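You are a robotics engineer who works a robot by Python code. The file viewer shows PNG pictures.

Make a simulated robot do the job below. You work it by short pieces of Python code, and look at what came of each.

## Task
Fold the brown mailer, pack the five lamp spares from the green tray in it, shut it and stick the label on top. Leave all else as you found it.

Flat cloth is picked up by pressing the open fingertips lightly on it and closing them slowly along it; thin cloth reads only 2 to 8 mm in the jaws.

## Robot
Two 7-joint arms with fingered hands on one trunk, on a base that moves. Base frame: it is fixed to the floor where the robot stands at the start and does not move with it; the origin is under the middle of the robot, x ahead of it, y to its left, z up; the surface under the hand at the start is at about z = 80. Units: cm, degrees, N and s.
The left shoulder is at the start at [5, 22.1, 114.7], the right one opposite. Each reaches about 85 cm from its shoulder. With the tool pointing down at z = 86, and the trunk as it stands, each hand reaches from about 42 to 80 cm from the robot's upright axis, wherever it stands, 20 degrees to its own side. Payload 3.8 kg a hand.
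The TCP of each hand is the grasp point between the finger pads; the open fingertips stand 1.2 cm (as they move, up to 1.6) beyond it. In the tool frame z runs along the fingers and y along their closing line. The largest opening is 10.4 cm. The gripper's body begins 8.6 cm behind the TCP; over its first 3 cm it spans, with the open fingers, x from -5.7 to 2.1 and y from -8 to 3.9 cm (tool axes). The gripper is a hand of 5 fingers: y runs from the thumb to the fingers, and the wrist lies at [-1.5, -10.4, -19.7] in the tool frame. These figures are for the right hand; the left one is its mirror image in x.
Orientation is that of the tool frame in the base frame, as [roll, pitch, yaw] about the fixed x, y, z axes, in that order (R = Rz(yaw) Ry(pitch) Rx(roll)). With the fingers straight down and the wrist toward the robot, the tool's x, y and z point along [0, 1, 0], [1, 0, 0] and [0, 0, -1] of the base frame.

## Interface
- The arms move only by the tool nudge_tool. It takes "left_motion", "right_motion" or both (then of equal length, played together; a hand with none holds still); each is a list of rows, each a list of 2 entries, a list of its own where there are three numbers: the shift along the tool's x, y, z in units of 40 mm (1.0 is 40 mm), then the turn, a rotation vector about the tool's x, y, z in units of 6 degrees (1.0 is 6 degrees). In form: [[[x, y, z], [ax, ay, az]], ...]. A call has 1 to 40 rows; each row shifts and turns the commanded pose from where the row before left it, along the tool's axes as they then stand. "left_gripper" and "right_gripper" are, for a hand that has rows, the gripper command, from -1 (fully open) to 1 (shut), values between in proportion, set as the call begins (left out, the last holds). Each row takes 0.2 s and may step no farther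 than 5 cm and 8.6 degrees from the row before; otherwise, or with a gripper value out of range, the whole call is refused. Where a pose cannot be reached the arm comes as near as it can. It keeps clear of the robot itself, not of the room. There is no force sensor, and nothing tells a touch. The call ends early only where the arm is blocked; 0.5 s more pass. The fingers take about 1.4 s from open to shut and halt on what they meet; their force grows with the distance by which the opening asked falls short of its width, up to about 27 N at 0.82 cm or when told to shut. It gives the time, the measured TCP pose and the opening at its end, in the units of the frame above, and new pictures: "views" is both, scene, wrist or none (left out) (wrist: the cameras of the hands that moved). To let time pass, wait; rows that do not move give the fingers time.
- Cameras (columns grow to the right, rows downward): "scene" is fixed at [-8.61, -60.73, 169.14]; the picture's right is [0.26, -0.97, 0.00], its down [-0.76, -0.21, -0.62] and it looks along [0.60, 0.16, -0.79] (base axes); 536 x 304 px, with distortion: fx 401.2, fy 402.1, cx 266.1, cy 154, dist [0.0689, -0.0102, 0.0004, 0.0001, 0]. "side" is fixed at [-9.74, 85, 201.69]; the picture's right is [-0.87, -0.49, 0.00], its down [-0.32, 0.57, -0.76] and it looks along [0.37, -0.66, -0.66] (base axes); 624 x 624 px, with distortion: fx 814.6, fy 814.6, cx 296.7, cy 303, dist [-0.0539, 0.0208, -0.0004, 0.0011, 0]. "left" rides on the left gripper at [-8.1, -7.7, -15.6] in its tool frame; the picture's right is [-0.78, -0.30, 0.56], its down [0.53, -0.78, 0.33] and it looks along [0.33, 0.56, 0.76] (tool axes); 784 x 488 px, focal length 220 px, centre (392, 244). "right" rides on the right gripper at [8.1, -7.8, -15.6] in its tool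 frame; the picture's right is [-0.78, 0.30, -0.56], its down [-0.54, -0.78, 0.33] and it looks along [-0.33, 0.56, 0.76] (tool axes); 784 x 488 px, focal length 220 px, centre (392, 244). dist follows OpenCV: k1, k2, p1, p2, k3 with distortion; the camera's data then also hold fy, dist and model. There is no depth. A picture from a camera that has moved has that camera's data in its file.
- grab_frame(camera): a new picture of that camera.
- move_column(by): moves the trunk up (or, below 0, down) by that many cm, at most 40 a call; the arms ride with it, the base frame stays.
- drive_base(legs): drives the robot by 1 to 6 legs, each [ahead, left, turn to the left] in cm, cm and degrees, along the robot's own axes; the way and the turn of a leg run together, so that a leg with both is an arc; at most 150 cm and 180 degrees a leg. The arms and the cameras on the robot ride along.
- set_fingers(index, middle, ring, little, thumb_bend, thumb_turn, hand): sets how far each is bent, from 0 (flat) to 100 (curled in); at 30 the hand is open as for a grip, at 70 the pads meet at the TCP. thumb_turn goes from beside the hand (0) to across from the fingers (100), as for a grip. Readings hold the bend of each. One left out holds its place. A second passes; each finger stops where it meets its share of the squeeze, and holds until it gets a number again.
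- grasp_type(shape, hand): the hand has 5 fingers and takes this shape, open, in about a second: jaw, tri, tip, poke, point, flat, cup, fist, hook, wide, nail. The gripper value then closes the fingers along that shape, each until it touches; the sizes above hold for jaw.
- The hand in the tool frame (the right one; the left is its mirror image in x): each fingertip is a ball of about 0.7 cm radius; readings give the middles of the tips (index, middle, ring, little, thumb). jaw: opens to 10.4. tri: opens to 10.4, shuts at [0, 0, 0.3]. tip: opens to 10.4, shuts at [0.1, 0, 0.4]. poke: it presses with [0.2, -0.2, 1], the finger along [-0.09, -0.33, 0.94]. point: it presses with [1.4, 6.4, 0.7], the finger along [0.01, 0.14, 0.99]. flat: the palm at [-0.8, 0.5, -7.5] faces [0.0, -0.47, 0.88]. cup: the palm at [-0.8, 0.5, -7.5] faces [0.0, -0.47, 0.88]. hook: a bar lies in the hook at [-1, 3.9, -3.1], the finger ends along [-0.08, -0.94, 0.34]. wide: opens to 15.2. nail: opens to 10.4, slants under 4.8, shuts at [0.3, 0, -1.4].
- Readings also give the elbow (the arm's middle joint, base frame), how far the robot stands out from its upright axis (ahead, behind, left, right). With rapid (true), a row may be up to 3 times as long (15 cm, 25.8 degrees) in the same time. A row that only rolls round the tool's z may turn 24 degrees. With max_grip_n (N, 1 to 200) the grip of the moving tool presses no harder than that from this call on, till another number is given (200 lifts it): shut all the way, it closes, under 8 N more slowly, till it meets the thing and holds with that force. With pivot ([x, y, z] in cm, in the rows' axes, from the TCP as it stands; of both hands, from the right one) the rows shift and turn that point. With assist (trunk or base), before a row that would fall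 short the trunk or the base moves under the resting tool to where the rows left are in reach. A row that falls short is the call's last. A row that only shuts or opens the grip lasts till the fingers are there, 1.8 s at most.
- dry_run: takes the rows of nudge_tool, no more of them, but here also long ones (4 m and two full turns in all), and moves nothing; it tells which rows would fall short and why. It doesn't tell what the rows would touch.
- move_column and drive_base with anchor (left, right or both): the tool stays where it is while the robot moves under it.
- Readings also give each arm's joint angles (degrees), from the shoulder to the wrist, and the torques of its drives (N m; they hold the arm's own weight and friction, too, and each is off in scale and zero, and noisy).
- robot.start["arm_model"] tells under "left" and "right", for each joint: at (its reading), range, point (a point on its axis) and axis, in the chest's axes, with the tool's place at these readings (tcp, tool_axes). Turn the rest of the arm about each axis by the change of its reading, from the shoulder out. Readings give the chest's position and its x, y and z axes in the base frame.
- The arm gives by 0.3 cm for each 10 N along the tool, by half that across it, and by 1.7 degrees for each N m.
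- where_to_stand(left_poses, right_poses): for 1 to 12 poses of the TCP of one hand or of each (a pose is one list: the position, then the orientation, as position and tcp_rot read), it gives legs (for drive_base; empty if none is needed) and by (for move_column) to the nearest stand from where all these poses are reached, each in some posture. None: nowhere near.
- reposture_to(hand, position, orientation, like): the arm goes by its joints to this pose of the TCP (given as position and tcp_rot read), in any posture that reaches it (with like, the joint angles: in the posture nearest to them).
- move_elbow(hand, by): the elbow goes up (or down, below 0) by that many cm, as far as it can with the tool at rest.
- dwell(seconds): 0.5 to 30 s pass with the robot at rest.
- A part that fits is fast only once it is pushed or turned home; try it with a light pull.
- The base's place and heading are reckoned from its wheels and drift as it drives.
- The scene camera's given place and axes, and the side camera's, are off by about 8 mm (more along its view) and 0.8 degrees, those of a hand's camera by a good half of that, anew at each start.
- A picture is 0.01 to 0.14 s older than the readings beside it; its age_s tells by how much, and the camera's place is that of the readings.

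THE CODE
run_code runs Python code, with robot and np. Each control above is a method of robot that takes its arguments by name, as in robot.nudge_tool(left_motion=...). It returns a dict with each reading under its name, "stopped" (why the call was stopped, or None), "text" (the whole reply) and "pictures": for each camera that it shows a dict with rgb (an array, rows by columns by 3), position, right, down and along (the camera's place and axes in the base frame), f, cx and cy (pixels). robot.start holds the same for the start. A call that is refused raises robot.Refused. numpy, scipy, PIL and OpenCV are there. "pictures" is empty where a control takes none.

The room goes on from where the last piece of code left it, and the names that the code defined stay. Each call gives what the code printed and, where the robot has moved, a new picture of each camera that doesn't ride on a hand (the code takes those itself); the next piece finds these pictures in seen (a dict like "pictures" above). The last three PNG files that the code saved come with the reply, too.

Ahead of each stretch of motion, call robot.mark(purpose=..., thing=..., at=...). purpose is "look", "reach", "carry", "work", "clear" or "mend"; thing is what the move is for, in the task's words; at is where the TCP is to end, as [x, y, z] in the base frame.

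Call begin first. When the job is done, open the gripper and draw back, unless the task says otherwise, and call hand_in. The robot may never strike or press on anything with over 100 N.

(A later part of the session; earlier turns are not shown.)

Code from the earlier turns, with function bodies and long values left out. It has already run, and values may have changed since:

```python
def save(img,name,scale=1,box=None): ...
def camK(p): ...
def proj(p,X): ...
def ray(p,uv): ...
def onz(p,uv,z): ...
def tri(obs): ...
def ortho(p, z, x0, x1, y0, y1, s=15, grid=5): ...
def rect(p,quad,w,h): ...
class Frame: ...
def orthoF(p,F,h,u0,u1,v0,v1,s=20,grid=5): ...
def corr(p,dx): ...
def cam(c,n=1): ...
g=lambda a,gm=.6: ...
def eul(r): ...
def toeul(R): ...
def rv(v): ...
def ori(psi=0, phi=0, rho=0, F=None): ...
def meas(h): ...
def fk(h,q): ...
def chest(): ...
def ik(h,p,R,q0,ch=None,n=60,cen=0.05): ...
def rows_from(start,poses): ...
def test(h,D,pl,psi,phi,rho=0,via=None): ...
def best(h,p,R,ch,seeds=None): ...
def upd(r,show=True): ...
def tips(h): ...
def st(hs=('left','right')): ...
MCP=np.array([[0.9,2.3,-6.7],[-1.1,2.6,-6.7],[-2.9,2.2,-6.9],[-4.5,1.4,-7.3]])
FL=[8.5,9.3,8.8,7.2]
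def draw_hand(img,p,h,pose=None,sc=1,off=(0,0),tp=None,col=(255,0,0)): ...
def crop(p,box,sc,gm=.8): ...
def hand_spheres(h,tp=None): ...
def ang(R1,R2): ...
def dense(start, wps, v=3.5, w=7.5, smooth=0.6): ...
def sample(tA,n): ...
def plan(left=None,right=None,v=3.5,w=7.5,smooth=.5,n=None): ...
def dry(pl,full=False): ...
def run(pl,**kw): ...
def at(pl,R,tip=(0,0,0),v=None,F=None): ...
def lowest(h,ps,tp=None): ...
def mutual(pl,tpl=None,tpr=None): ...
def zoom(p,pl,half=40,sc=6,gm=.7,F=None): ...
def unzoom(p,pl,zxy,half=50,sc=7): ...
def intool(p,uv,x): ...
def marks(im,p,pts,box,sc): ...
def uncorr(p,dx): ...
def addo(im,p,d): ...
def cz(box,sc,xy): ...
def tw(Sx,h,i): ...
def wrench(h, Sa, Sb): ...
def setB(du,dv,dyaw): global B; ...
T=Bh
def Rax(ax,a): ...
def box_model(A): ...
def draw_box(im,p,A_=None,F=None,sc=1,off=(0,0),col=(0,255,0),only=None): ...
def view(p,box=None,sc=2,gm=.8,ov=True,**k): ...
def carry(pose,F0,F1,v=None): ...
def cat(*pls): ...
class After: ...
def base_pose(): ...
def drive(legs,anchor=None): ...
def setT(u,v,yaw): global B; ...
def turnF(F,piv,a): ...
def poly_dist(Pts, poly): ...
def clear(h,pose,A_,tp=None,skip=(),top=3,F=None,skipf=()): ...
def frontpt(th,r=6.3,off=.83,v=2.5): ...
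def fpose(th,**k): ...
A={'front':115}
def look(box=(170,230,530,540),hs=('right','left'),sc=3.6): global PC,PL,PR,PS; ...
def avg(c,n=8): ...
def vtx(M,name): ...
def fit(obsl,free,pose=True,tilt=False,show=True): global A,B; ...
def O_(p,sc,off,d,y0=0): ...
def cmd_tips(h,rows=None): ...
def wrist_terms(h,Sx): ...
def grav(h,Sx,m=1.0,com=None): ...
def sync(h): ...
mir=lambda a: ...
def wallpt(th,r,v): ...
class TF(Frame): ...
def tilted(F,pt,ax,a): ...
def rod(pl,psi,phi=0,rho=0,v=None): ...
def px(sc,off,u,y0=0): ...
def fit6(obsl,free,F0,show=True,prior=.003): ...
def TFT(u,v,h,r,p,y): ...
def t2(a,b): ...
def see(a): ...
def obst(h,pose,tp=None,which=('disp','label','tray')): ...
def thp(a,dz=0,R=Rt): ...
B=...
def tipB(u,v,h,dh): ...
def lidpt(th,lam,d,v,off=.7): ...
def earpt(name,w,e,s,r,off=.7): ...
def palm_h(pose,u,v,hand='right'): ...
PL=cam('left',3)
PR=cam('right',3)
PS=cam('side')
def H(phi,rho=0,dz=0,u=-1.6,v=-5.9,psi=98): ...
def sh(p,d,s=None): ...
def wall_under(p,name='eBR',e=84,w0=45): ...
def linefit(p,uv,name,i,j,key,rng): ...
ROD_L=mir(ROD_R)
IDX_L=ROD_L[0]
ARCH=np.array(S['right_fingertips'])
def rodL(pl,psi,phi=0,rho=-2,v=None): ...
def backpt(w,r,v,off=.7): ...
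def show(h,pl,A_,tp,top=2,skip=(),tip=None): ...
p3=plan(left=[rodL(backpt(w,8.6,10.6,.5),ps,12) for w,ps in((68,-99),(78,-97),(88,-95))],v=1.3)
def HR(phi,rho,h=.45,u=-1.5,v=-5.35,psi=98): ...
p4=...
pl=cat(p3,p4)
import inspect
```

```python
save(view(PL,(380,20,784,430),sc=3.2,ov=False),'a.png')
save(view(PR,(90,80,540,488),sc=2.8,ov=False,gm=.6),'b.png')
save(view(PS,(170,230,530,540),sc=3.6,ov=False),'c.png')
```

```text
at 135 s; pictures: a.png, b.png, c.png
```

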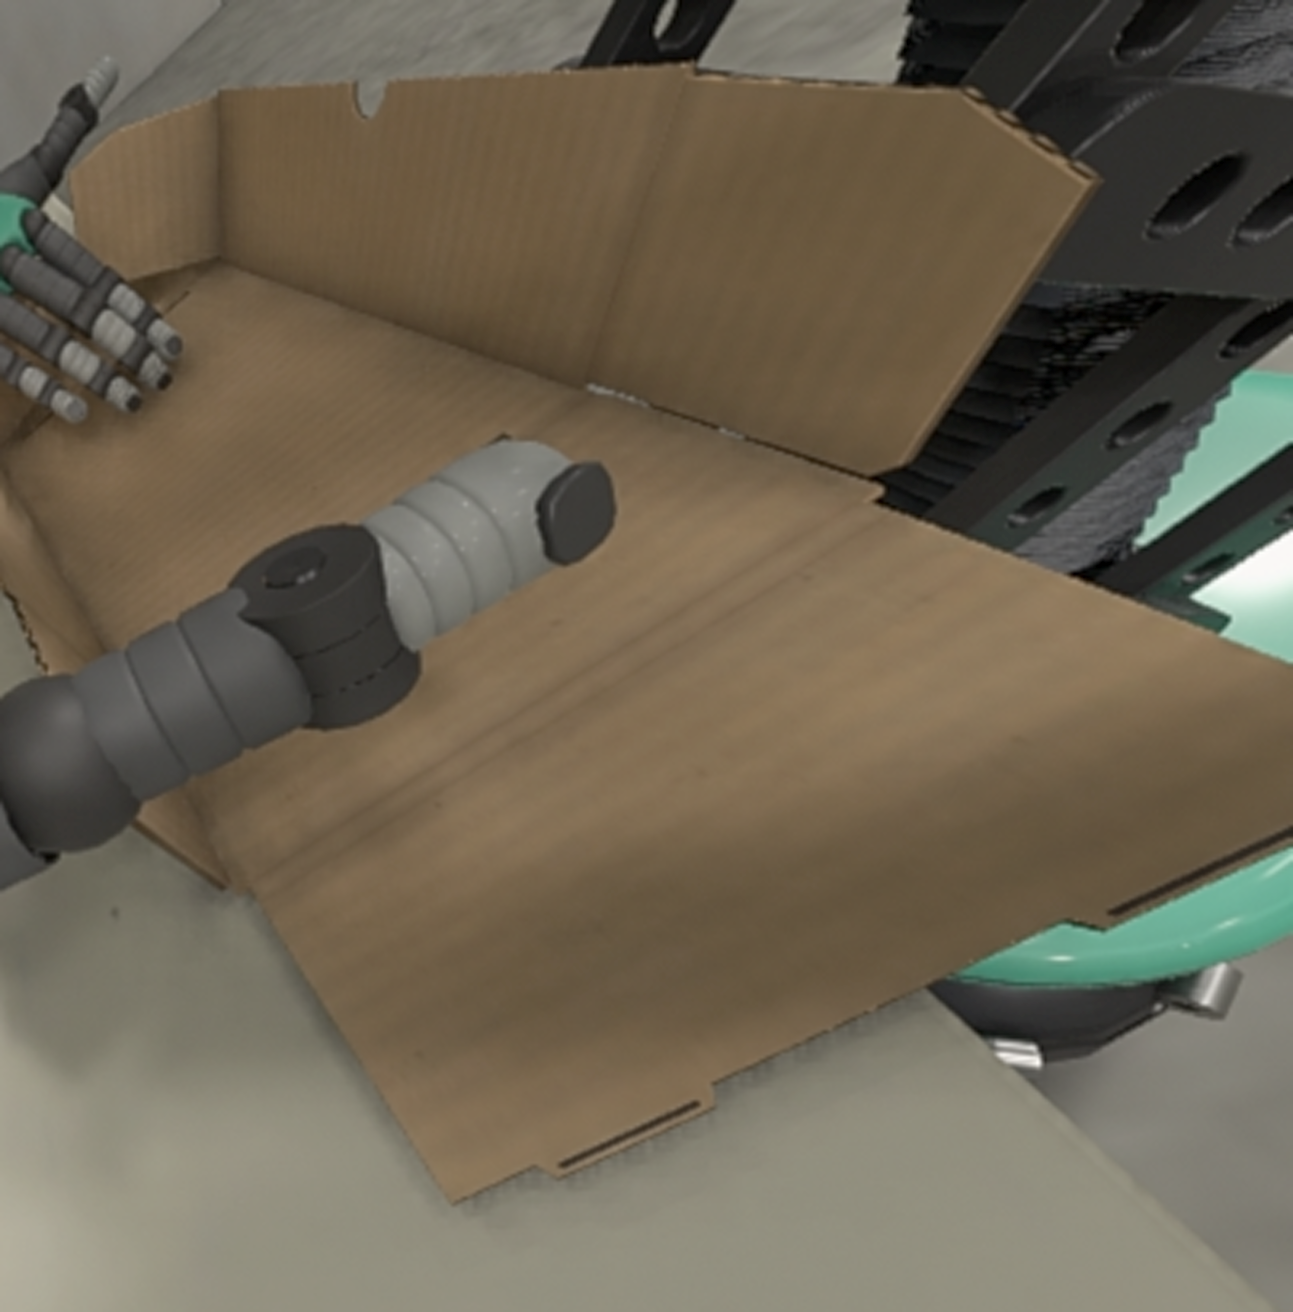

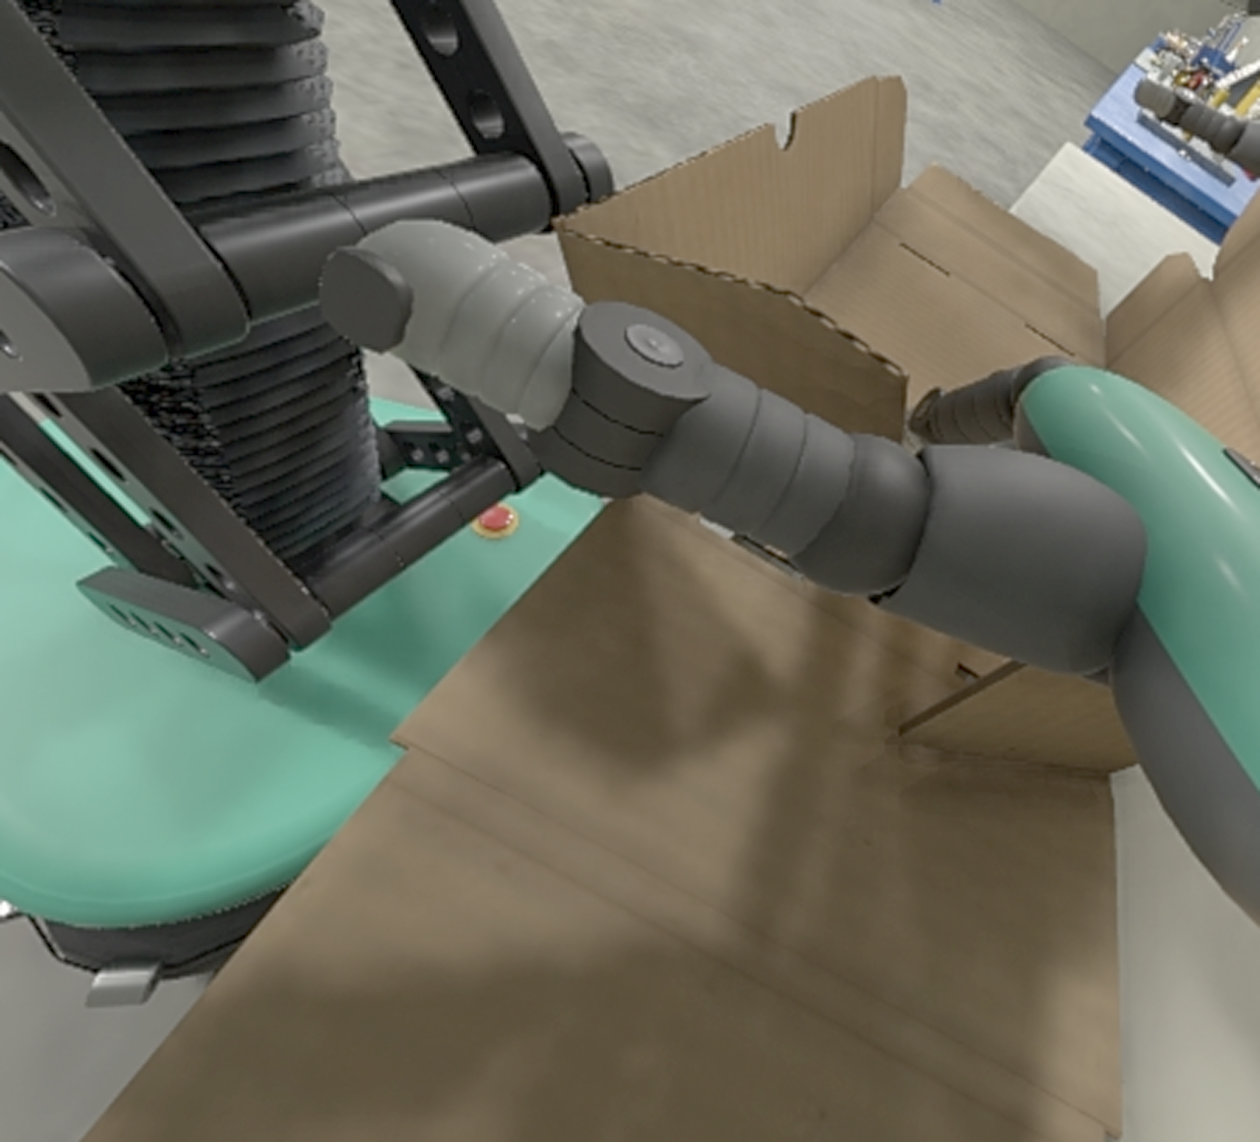

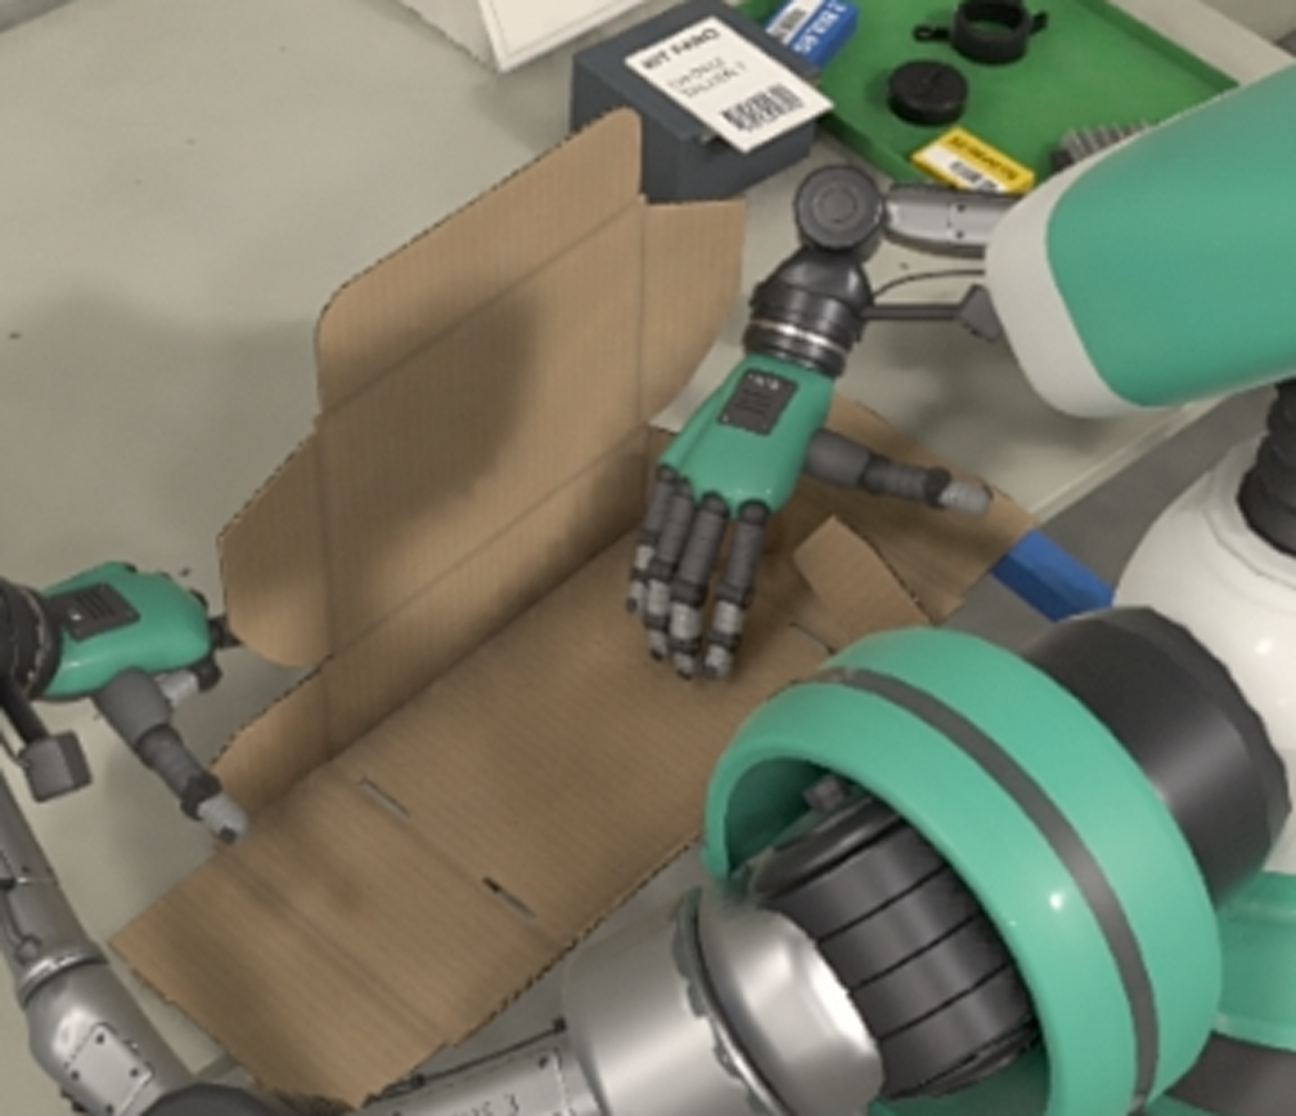

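```python
obs=O_(PL,3.2,(380,20),[(('iL',2),(455,1200)),(('sL',3),(883,488)),(('eFL',3),(1088,180)),(('eFL',4),(965,95)),(('front',2),(693,68)),(('front',3),(220,93))])
obs+=O_(PR,2.8,(90,80),[(('sR',3),(392,740)),(('sR',1),(1110,773)),(('front',3),(558,222)),(('front',2),(875,78)),(('eFR',3),(905,378)),(('eBR',2),(903,732)),(('iL',3),(940,167)),(('iL',2),(1097,272))])
obs+=O_(PS,3.6,(170,230),[(('iL',2),(108,944)),(('iR',3),(1032,518)),(('lid',2),(316,422)),(('lid',3),(645,197))])
Bold=B
fit(obs,['front','eFR','eFL','eBR','back'])
st()
print(ROD_L, IDX_L, MCP, FL)
```

```text
box in T [-15.24   3.36   0.  ] yaw 6.3 {'front': 63.6, 'back': 86.3, 'lid': 2.3, 'dR': 15.7, 'dL': -1.0, 'eFL': -0.6, 'eFR': 82.1, 'eBR': 67.3, 'eBL': 0.0} resid [7.6 1.6 2.1 4.7 2.1 2.6 1.7 3.5 0.9 2.5 1.  0.5 3.5 0.9 0.6 1.6 0.5 0.1]
left tcp [11.68 18.99  4.18] err [ 0.01 -0.02  0.  ] rot err [-0.19  0.07 -0.16] gap 15.22 bend [0.0, 95.0, 95.0, 95.0, 35.0, 1.0]
   tips [[9.68, 10.31, 8.78], [13.02, 21.07, 8.65], [14.56, 21.22, 9.1], [16.38, 21.22, 9.49], [1.67, 24.58, 11.72]]
   q [41.4, 44.7, -24.4, 80.0, 99.0, -89.8, -75.7] elbow [26.36, 34.77, 97.99]
right tcp [ -1.45 -11.54   0.17] err [0.23 0.15 0.43] rot err [ 0.92 -1.19 -0.35] gap 14.98 bend [31.0, 29.0, 30.0, 31.0, 17.0, 5.0]
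   tips [[-2.78, -6.11, 1.4], [-1.28, -5.49, 0.9], [0.47, -5.29, 0.99], [2.86, -5.76, 2.12], [-9.28, -18.71, 9.72]]
   q [54.3, 42.6, -61.5, 90.8, 111.1, -76.3, -67.9] elbow [0.06, -42.81, 99.44]
[[ -1.16   9.61  -2.52]
 [  0.98  -1.16  -4.88]
 [  2.46  -1.48  -5.52]
 [  4.1   -1.61  -5.93]
 [-10.79  -2.66  -7.86]] [-1.16  9.61 -2.52] [[ 0.9  2.3 -6.7]
 [-1.1  2.6 -6.7]
 [-2.9  2.2 -6.9]
 [-4.5  1.4 -7.3]] [8.5, 9.3, 8.8, 7.2]
at 135 s; pictures: none, as the robot has not moved
```

```python
def earplan(name,w,spec,s=6.2,r=3.2,off=.6):
    return [rodL(earpt(name,w,e,s,r,off),psi,phi) for e,psi,phi in spec]
spec=[(0,-92,2),(25,-88,0),(50,-82,-2),(75,-76,-4),(100,-70,-6),(125,-62,-8),(150,-55,-10),(171,-50,-10)]
ps=earplan('eBL',85,spec)
for (e,psi,phi),p in zip(spec,ps):
    A2=dict(A,back=85,eBL=e)
    print(e,B.l(p[0]+p[1]@IDX_L).round(1),clear('left',p,A2,ROD_L,top=4),lowest('left',[p],ROD_L))
wp=[rodL((9.75,15.5,5.6),-94,8)]+ps
pl=plan(left=wp,v=2.2,w=6)
dry(pl,full=True)
print(mutual(pl,ROD_L))
```

```text
0 [ 9.4 18.7  3.2] [(0.1, 'eBL', 'index'), (2.4, 'sL', 'index'), (3.3, 'iL', 'index'), (4.0, 'iL', 'middle')] [(2.2, 'middle')]
25 [ 6.7 18.5  3.5] [(0.1, 'eBL', 'index'), (2.5, 'sL', 'index'), (2.6, 'iL', 'middle'), (3.5, 'iL', 'index')] [(2.7, 'middle')]
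50 [ 4.4 17.1  3.7] [(0.1, 'eBL', 'index'), (2.7, 'sL', 'index'), (3.0, 'iL', 'middle'), (3.4, 'iL', 'ring')] [(2.9, 'index')]
75 [ 2.9 14.8  3.8] [(0.1, 'eBL', 'index'), (2.9, 'sL', 'index'), (3.4, 'iL', 'middle'), (3.4, 'base', 'index')] [(3.1, 'index')]
100 [ 2.5 12.2  3.8] [(0.1, 'eBL', 'index'), (2.9, 'base', 'index'), (3.0, 'sL', 'index'), (3.7, 'sL', 'middle')] [(3.1, 'index')]
125 [3.2 9.6 3.8] [(0.1, 'eBL', 'index'), (2.8, 'base', 'index'), (3.9, 'sL', 'middle'), (4.0, 'eFL', 'thumb')] [(3.0, 'index')]
150 [5.  7.5 3.6] [(0.1, 'eBL', 'index'), (2.6, 'dL', 'palm'), (2.7, 'base', 'index'), (2.8, 'dL', 'little')] [(2.9, 'index')]
171 [7.  6.5 3.4] [(0.1, 'eBL', 'index'), (0.8, 'back', 'index'), (1.3, 'dL', 'palm'), (1.3, 'dL', 'little')] [(2.7, 'index')]
17 rows: every row is in reach
left fingertips at the last pose, as now bent (base frame): [[40.7, -3.6, 83.5], [38.5, 6.7, 87.6], [39.7, 7.4, 88.1], [41.3, 8.3, 88.6], [27.5, 2.6, 91.4]]
(11.9, 15, 'index', 'little')
at 135 s; pictures: scene, side
```

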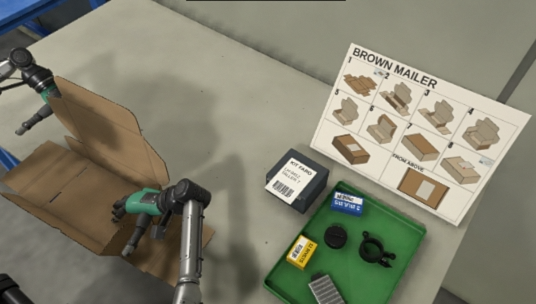

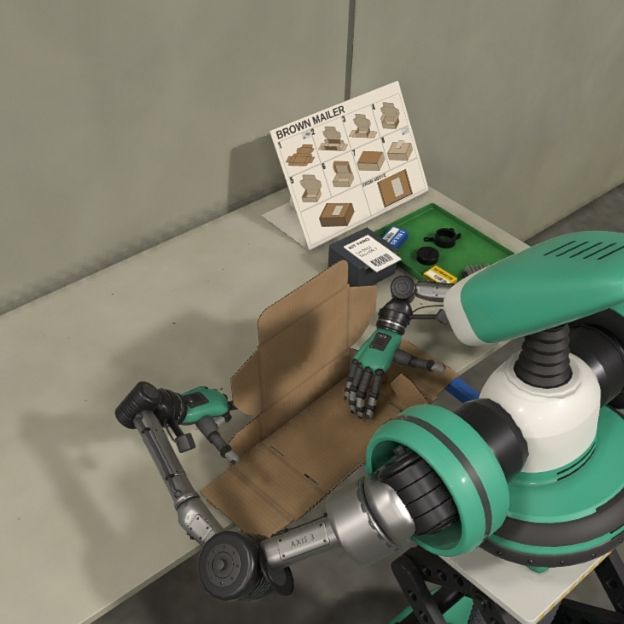

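```python
wp=[rodL((9.75,15.5,5.6),-94,8)]+ps[:5]
pl=plan(left=wp,v=2.0,w=6)
robot.mark(purpose='work',thing='back left ear of the brown mailer',at=list(map(float,pl['left'][-1][0])))
r=run(pl);print(r['stopped']);st()
A.update(back=84,eBL=100)
look()
```

```text
TEXT: left joints allow a turn about the tool's z of: [170.0, -110.0]
None
left tcp [ 0.03 21.62  2.37] err [-0.11 -0.14  0.08] rot err [-0.19 -0.06  0.03] gap 15.19 bend [0.0, 95.0, 95.0, 95.0, 35.0, 1.0]
   tips [[2.34, 11.64, 4.29], [0.82, 22.68, 7.3], [2.19, 23.35, 7.83], [3.86, 24.03, 8.26], [-10.55, 19.83, 10.93]]
   q [5.2, 74.3, -11.9, 122.1, 87.6, -60.6, -34.2] elbow [18.39, 46.5, 106.21]
right tcp [ -1.44 -11.53   0.15] err [0.23 0.17 0.41] rot err [ 0.89 -0.99 -0.15] gap 14.98 bend [31.0, 30.0, 30.0, 31.0, 17.0, 5.0]
   tips [[-2.79, -6.1, 1.38], [-1.4, -5.54, 0.88], [0.46, -5.27, 0.96], [2.85, -5.73, 2.08], [-9.22, -18.71, 9.73]]
   q [54.2, 42.4, -61.5, 90.3, 111.2, -76.4, -68.1] elbow [0.2, -42.67, 99.61]
at 139 s; pictures: scene, side, hc.png, side.png
```

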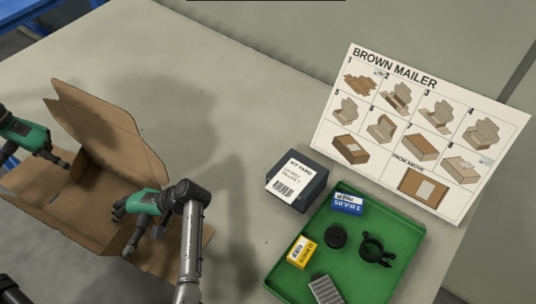

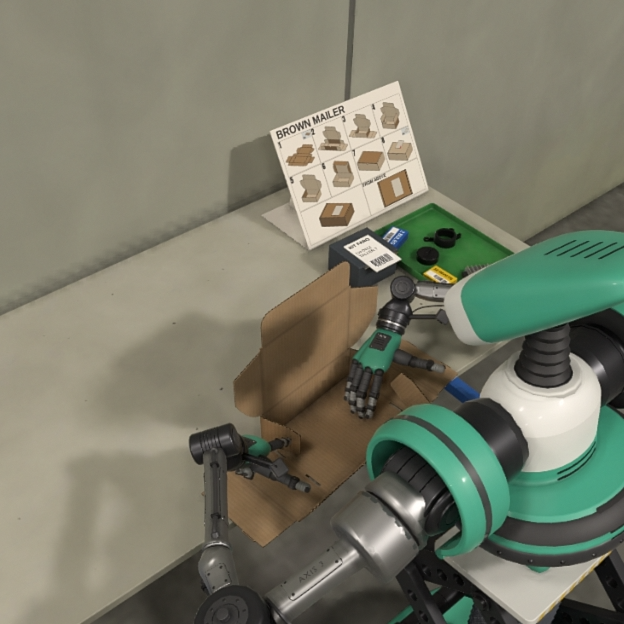

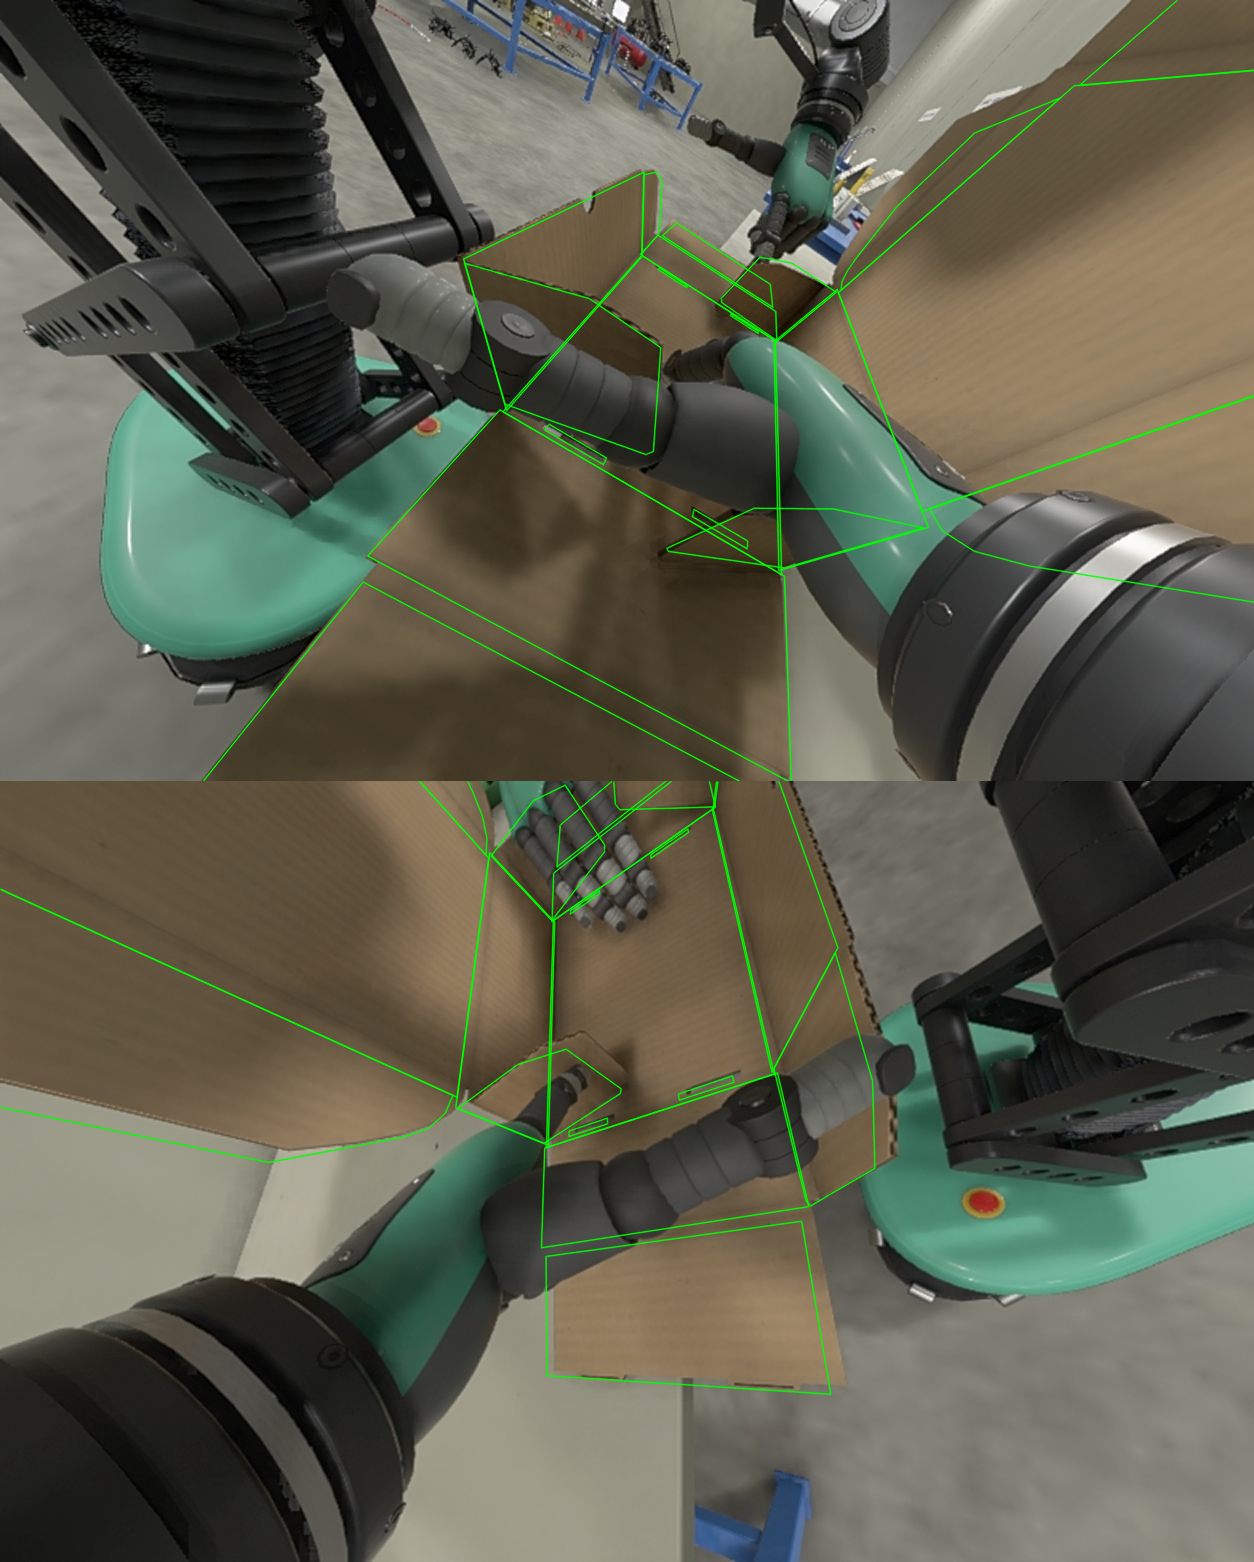

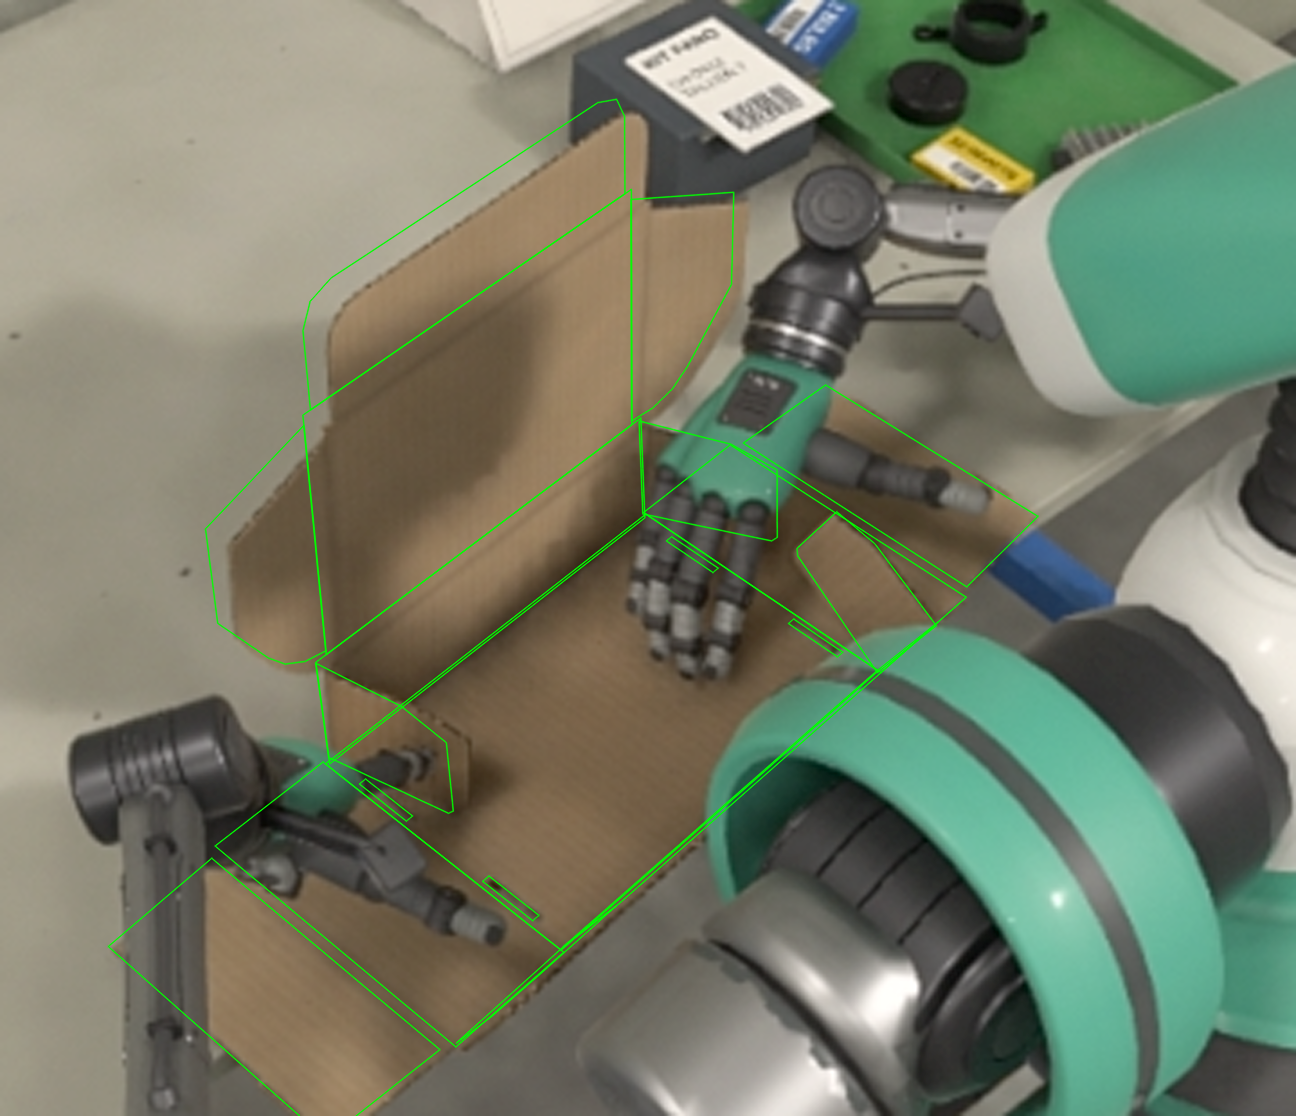

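```python
A.update(back=87,eBL=107,front=62)
spec=[(125,-60,-8),(150,-51,-10),(173,-44,-10)]
ps2=earplan('eBL',87,spec)
for (e,psi,phi),p in zip(spec,ps2):
    A2=dict(A,eBL=e)
    print(e,B.l(p[0]+p[1]@IDX_L).round(1),clear('left',p,A2,ROD_L,top=4),lowest('left',[p],ROD_L))
pl=plan(left=ps2,v=2.0,w=6)
ok=dry(pl)
if ok:
    robot.mark(purpose='work',thing='back left ear of the brown mailer',at=list(map(float,pl['left'][-1][0])))
    r=run(pl);print(r['stopped']);st()
    A.update(eBL=173)
    look()
```

```text
125 [3.1 9.6 3.6] [(0.1, 'eBL', 'index'), (2.7, 'base', 'index'), (3.7, 'sL', 'middle'), (3.8, 'eFL', 'thumb')] [(2.9, 'index')]
150 [4.9 7.5 3.5] [(0.1, 'eBL', 'index'), (2.6, 'base', 'index'), (2.9, 'back', 'index'), (3.0, 'dL', 'palm')] [(2.8, 'index')]
173 [7.1 6.5 3.4] [(0.1, 'eBL', 'index'), (0.6, 'back', 'index'), (1.8, 'dL', 'palm'), (1.8, 'dL', 'little')] [(2.7, 'index')]
7 rows: every row is in reach
TEXT: left joints allow a turn about the tool's z of: [200.0, -70.0]
None
left tcp [ 0.82 14.19  2.51] err [ 0.06  0.05 -0.01] rot err [-0.09 -0.34 -0.4 ] gap 15.39 bend [5.0, 95.0, 95.0, 95.0, 35.0, 1.0]
   tips [[7.12, 7.27, 2.87], [1.3, 15.23, 7.48], [2.28, 16.4, 8.02], [3.51, 17.72, 8.47], [-7.56, 7.58, 11.14]]
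   q [20.0, 57.7, -26.4, 128.9, 55.3, -73.5, 9.7] elbow [20.38, 41.86, 98.84]
right tcp [ -1.26 -11.61   0.17] err [0.42 0.09 0.43] rot err [ 0.79 -1.01 -0.23] gap 14.98 bend [31.0, 29.0, 30.0, 31.0, 17.0, 5.0]
   tips [[-2.6, -6.17, 1.39], [-1.27, -5.61, 0.9], [0.65, -5.34, 0.97], [3.04, -5.81, 2.1], [-9.05, -18.76, 9.76]]
   q [54.3, 42.3, -61.6, 90.1, 111.1, -76.4, -68.1] elbow [0.35, -42.7, 99.84]
at 141 s; pictures: scene, side, hc.png, side.png
```

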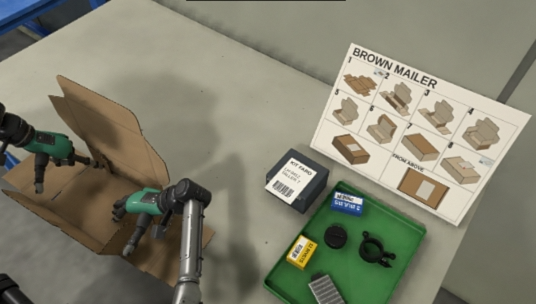

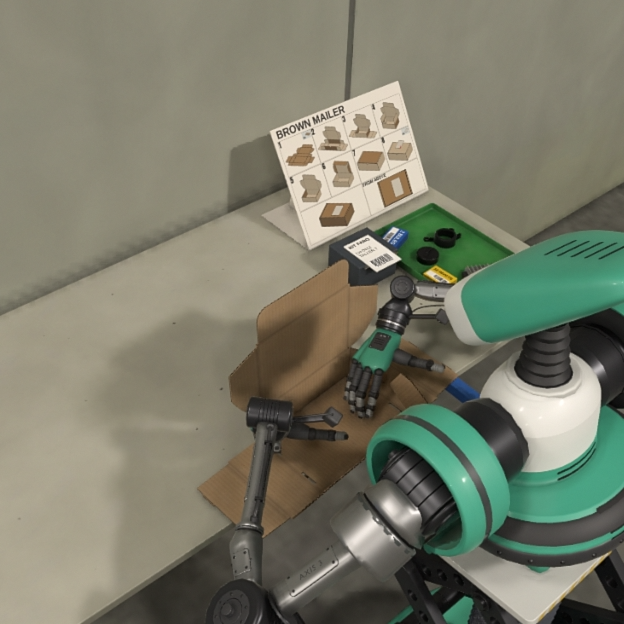

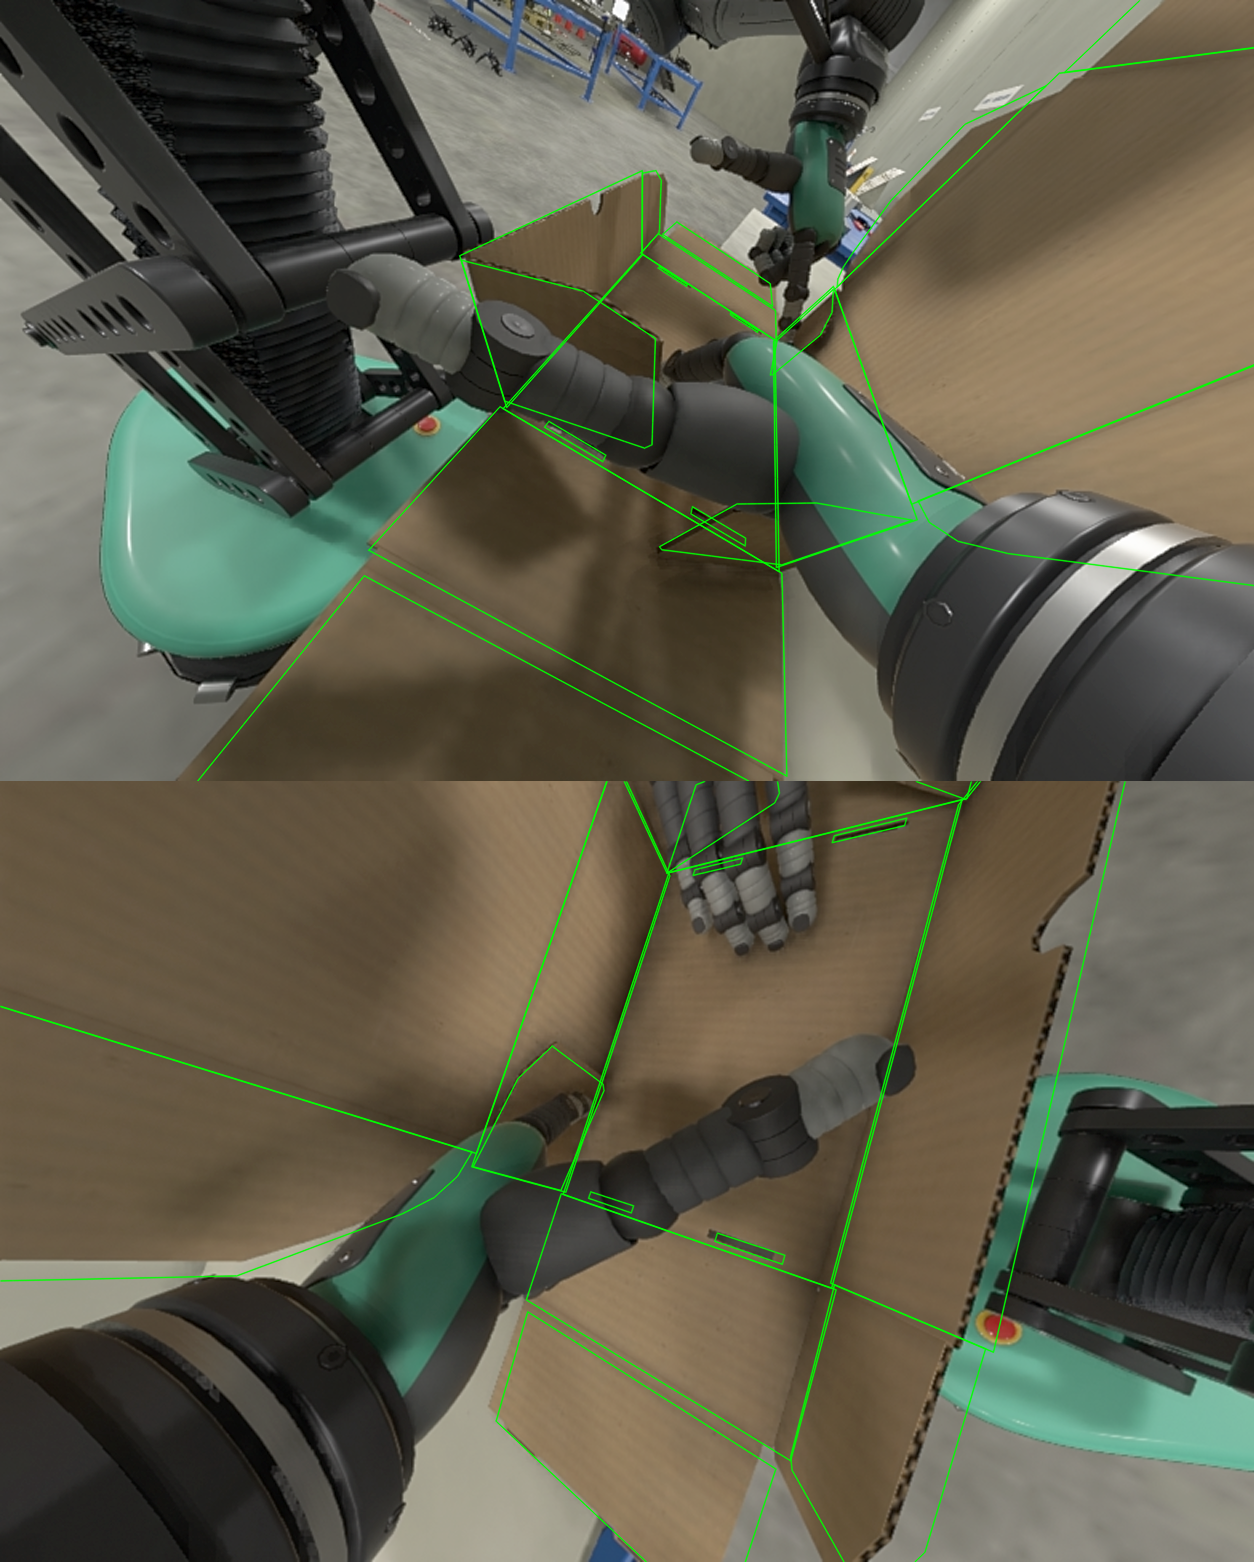

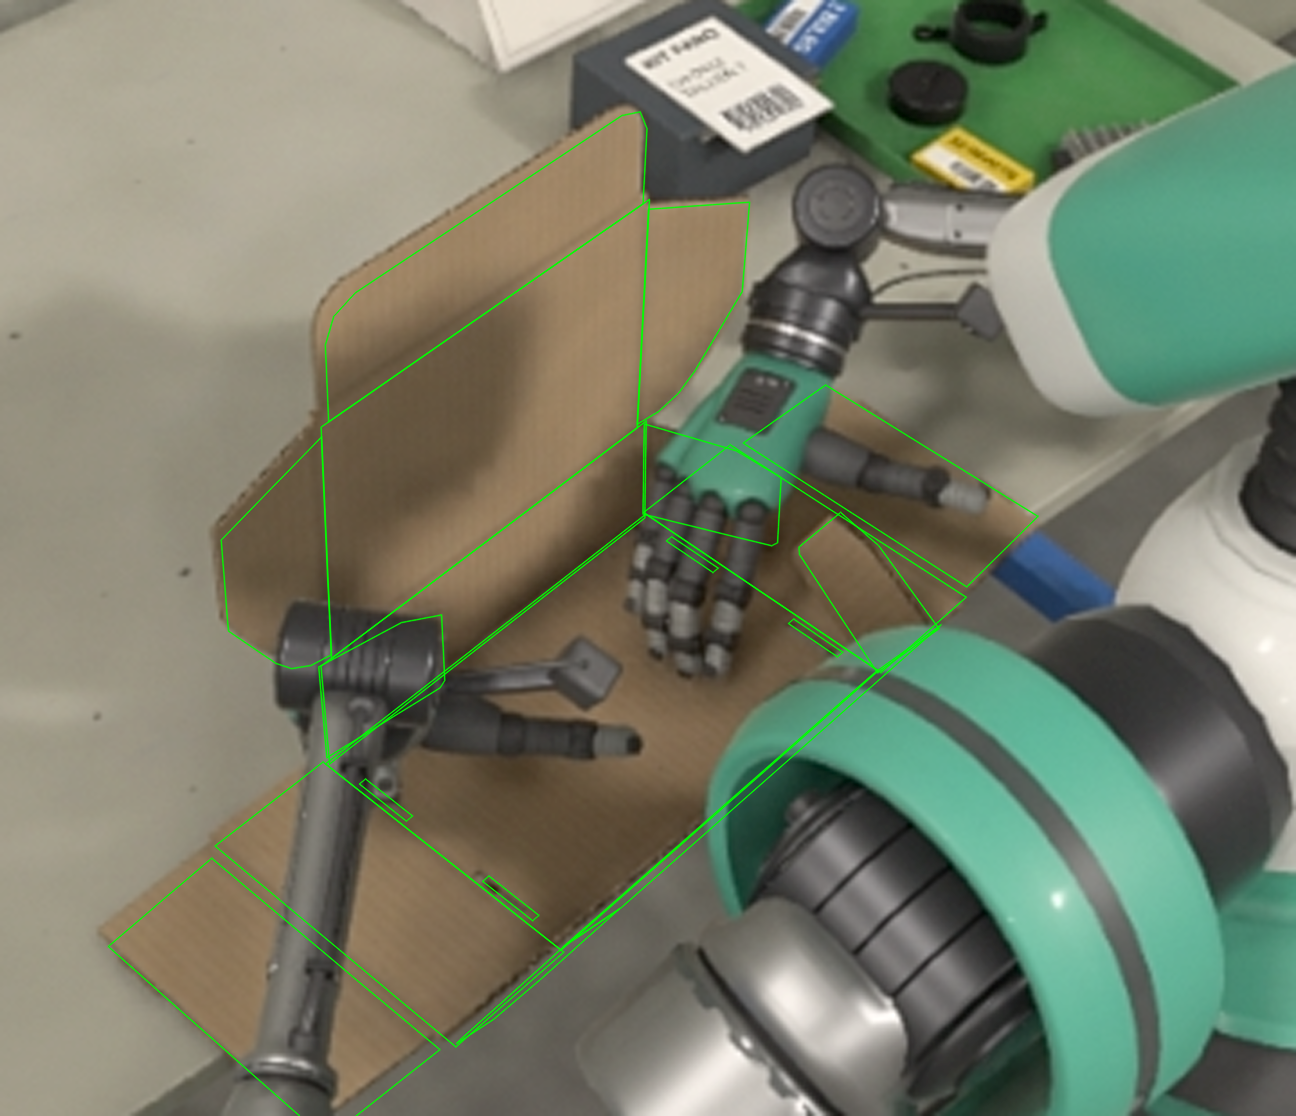

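```python
obs=O_(PS,3.6,(170,230),[(('iL',2),(98,932)),(('iR',3),(1036,518)),(('lid',2),(315,415)),(('lid',3),(645,196)),(('sL',2),(208,836))])
obs+=O_(PL,1.6,(0,0),[(('iL',2),(488,1407)),(('sL',3),(775,1452)),(('base',3),(828,1285)),(('front',2),(962,1345)),(('base',0),(962,800))],y0=781)
obs+=O_(PR,1.6,(0,0),[(('sR',3),(366,543)),(('front',3),(458,256)),(('front',2),(652,172)),(('eFR',3),(662,342))])
fit(obs,['front','eFR','back'])
for w in (62,68,74,80,84,88):
    print(w,clear('right',meas('right'),dict(A,front=w),top=3,skip=('base','eBR','back','sR','dR','lid','iR')))
spec=[(0,-88,0),(25,-90,-3),(50,-93,-6),(75,-97,-9),(100,-102,-12),(125,-107,-16),(150,-112,-20),(167,-115,-22)]
ps=earplan('eFL',A['front'],spec)
for (e,psi,phi),p in zip(spec,ps):
    A2=dict(A,eBL=86,eFL=e)
    print(e,B.l(p[0]+p[1]@IDX_L).round(1),clear('left',p,A2,ROD_L,top=4),lowest('left',[p],ROD_L))
```

```text
box in T [-15.     3.28   0.  ] yaw 5.25 {'front': 63.3, 'back': 86.2, 'lid': 2.3, 'dR': 15.7, 'dL': -1.0, 'eFL': -0.6, 'eFR': 83.5, 'eBR': 67.3, 'eBL': 173.0} resid [1.3 1.5 0.5 1.  0.8 2.5 0.5 5.1 0.7 0.1 2.  4.4 2.4 1.6]
62 [(2.2, 'eFR', 'palm'), (2.3, 'eFR', 'index'), (2.5, 'eFR', 'thumb')]
68 [(1.8, 'eFR', 'palm'), (2.1, 'eFR', 'index'), (2.3, 'eFR', 'thumb')]
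74 [(1.3, 'eFR', 'palm'), (1.8, 'eFR', 'index'), (2.0, 'eFR', 'thumb')]
80 [(0.9, 'eFR', 'palm'), (1.6, 'eFR', 'index'), (1.9, 'eFR', 'thumb')]
84 [(0.9, 'eFR', 'palm'), (1.6, 'eFR', 'index'), (1.9, 'eFR', 'thumb')]
88 [(1.1, 'eFR', 'palm'), (1.6, 'eFR', 'index'), (2.0, 'eFR', 'thumb')]
0 [-10.5  18.8   2.6] [(-0.6, 'eFL', 'index'), (1.8, 'iL', 'middle'), (2.1, 'iL', 'ring'), (2.4, 'sL', 'index')] [(1.9, 'middle')]
25 [-8.1 18.5  3.9] [(0.1, 'eFL', 'index'), (2.9, 'sL', 'index'), (3.3, 'iL', 'middle'), (3.8, 'iL', 'ring')] [(3.1, 'index')]
50 [-6.  17.1  4.9] [(0.1, 'eFL', 'index'), (4.0, 'sL', 'index'), (4.7, 'iL', 'middle'), (5.2, 'iL', 'ring')] [(4.2, 'index')]
75 [-4.7 14.8  5.6] [(0.1, 'eFL', 'index'), (4.6, 'sL', 'index'), (5.0, 'eBL', 'index'), (5.0, 'base', 'index')] [(4.8, 'index')]
100 [-4.3 12.2  5.8] [(0.1, 'eFL', 'index'), (4.1, 'eBL', 'index'), (4.8, 'base', 'index'), (4.9, 'sL', 'index')] [(5.0, 'index')]
125 [-5.   9.6  5.4] [(0.1, 'eFL', 'index'), (2.4, 'eBL', 'ring'), (2.5, 'eBL', 'middle'), (2.5, 'eBL', 'little')] [(4.7, 'index')]
150 [-6.5  7.5  4.6] [(0.1, 'eFL', 'index'), (1.0, 'eBL', 'ring'), (1.4, 'eBL', 'little'), (2.0, 'eBL', 'middle')] [(3.9, 'index')]
167 [-8.   6.7  3.9] [(0.1, 'eFL', 'index'), (1.3, 'front', 'index'), (1.9, 'eBL', 'ring'), (2.1, 'eBL', 'little')] [(3.2, 'index')]
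at 141 s; pictures: none, as the robot has not moved
```

```python
back=earplan('eBL',86,[(150,-51,-10),(120,-60,-8),(90,-67,-6)])
way=[rodL((0.2,17.6,4.2),-70,-4),rodL((-5.5,22.4,4.2),-72,-3),rodL((-10,22.7,3.4),-73,-2),rodL((-11.6,21.0,2.9),-74,-2)]
spec=[(0,-76,-2),(25,-81,-4),(50,-87,-7),(75,-92,-10),(100,-97,-14),(125,-102,-19),(150,-106,-24),(166,-108,-26)]
ps=earplan('eFL',63,spec)
pa=plan(left=back+way+ps[:1],v=2.8,w=7)
A2=dict(A,eBL=86,eFL=0)
for p in pa['left'][4:]: print(B.l(p[0]+p[1]@IDX_L).round(1),clear('left',p,A2,ROD_L,top=2),lowest('left',[p],ROD_L))
for (e,psi,phi),p in zip(spec,ps):
    print(e,B.l(p[0]+p[1]@IDX_L).round(1),clear('left',p,dict(A,eBL=86,eFL=e),ROD_L,top=3))
pl=plan(left=[p+(1.2,) for p in back]+[p+(1.3,) for p in way]+ps,v=2.1,w=6)
dry(pl);print(mutual(pl,ROD_L))
```

```text
[ 2.3 13.3  3.8] [(-0.3, 'eBL', 'index'), (2.9, 'sL', 'index')] [(3.1, 'index')]
[ 1.2 15.7  4. ] [(2.0, 'eBL', 'index'), (3.1, 'sL', 'index')] [(3.3, 'index')]
[-0.4 18.   4.2] [(3.3, 'sL', 'index'), (3.7, 'iL', 'middle')] [(3.5, 'index')]
[-2.4 19.8  4.2] [(3.3, 'sL', 'index'), (3.5, 'iL', 'index')] [(3.5, 'index')]
[-4.6 21.5  4.2] [(3.3, 'iL', 'index'), (3.4, 'sL', 'index')] [(3.5, 'index')]
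[-7.  22.5  3.9] [(2.8, 'eFL', 'index'), (3.0, 'iL', 'index')] [(3.2, 'index')]
[-9.6 22.4  3.4] [(1.2, 'eFL', 'index'), (2.8, 'iL', 'index')] [(2.7, 'index')]
[-11.   20.8   2.9] [(0.5, 'eFL', 'index'), (3.0, 'sL', 'index')] [(2.2, 'index')]
[-10.7  19.1   2.7] [(-0.1, 'eFL', 'index'), (2.5, 'sL', 'index')] [(2.0, 'index')]
[-10.5  18.7   2.6] [(-0.3, 'eFL', 'index'), (2.4, 'sL', 'index')] [(1.9, 'index')]
0 [-10.5  18.8   2.6] [(-0.3, 'eFL', 'index'), (2.4, 'sL', 'index'), (2.5, 'iL', 'ring')]
25 [-8.1 18.5  3.9] [(0.1, 'eFL', 'index'), (2.9, 'sL', 'index'), (3.4, 'iL', 'middle')]
50 [-6.  17.1  4.9] [(0.1, 'eFL', 'index'), (4.0, 'sL', 'index'), (4.9, 'iL', 'middle')]
75 [-4.7 14.8  5.6] [(0.1, 'eFL', 'index'), (4.7, 'sL', 'index'), (5.1, 'base', 'index')]
100 [-4.3 12.2  5.8] [(0.1, 'eFL', 'index'), (4.2, 'eBL', 'index'), (4.9, 'base', 'index')]
125 [-5.   9.6  5.4] [(0.1, 'eFL', 'index'), (3.0, 'eBL', 'ring'), (3.1, 'eBL', 'middle')]
150 [-6.6  7.5  4.6] [(0.1, 'eFL', 'index'), (1.9, 'eBL', 'ring'), (2.1, 'eBL', 'little')]
166 [-7.9  6.7  3.9] [(0.1, 'eFL', 'index'), (1.3, 'front', 'index'), (2.4, 'eBL', 'little')]
35 rows: every row is in reach
(11.8, 0, 'index', 'little')
at 141 s; pictures: scene, side
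```

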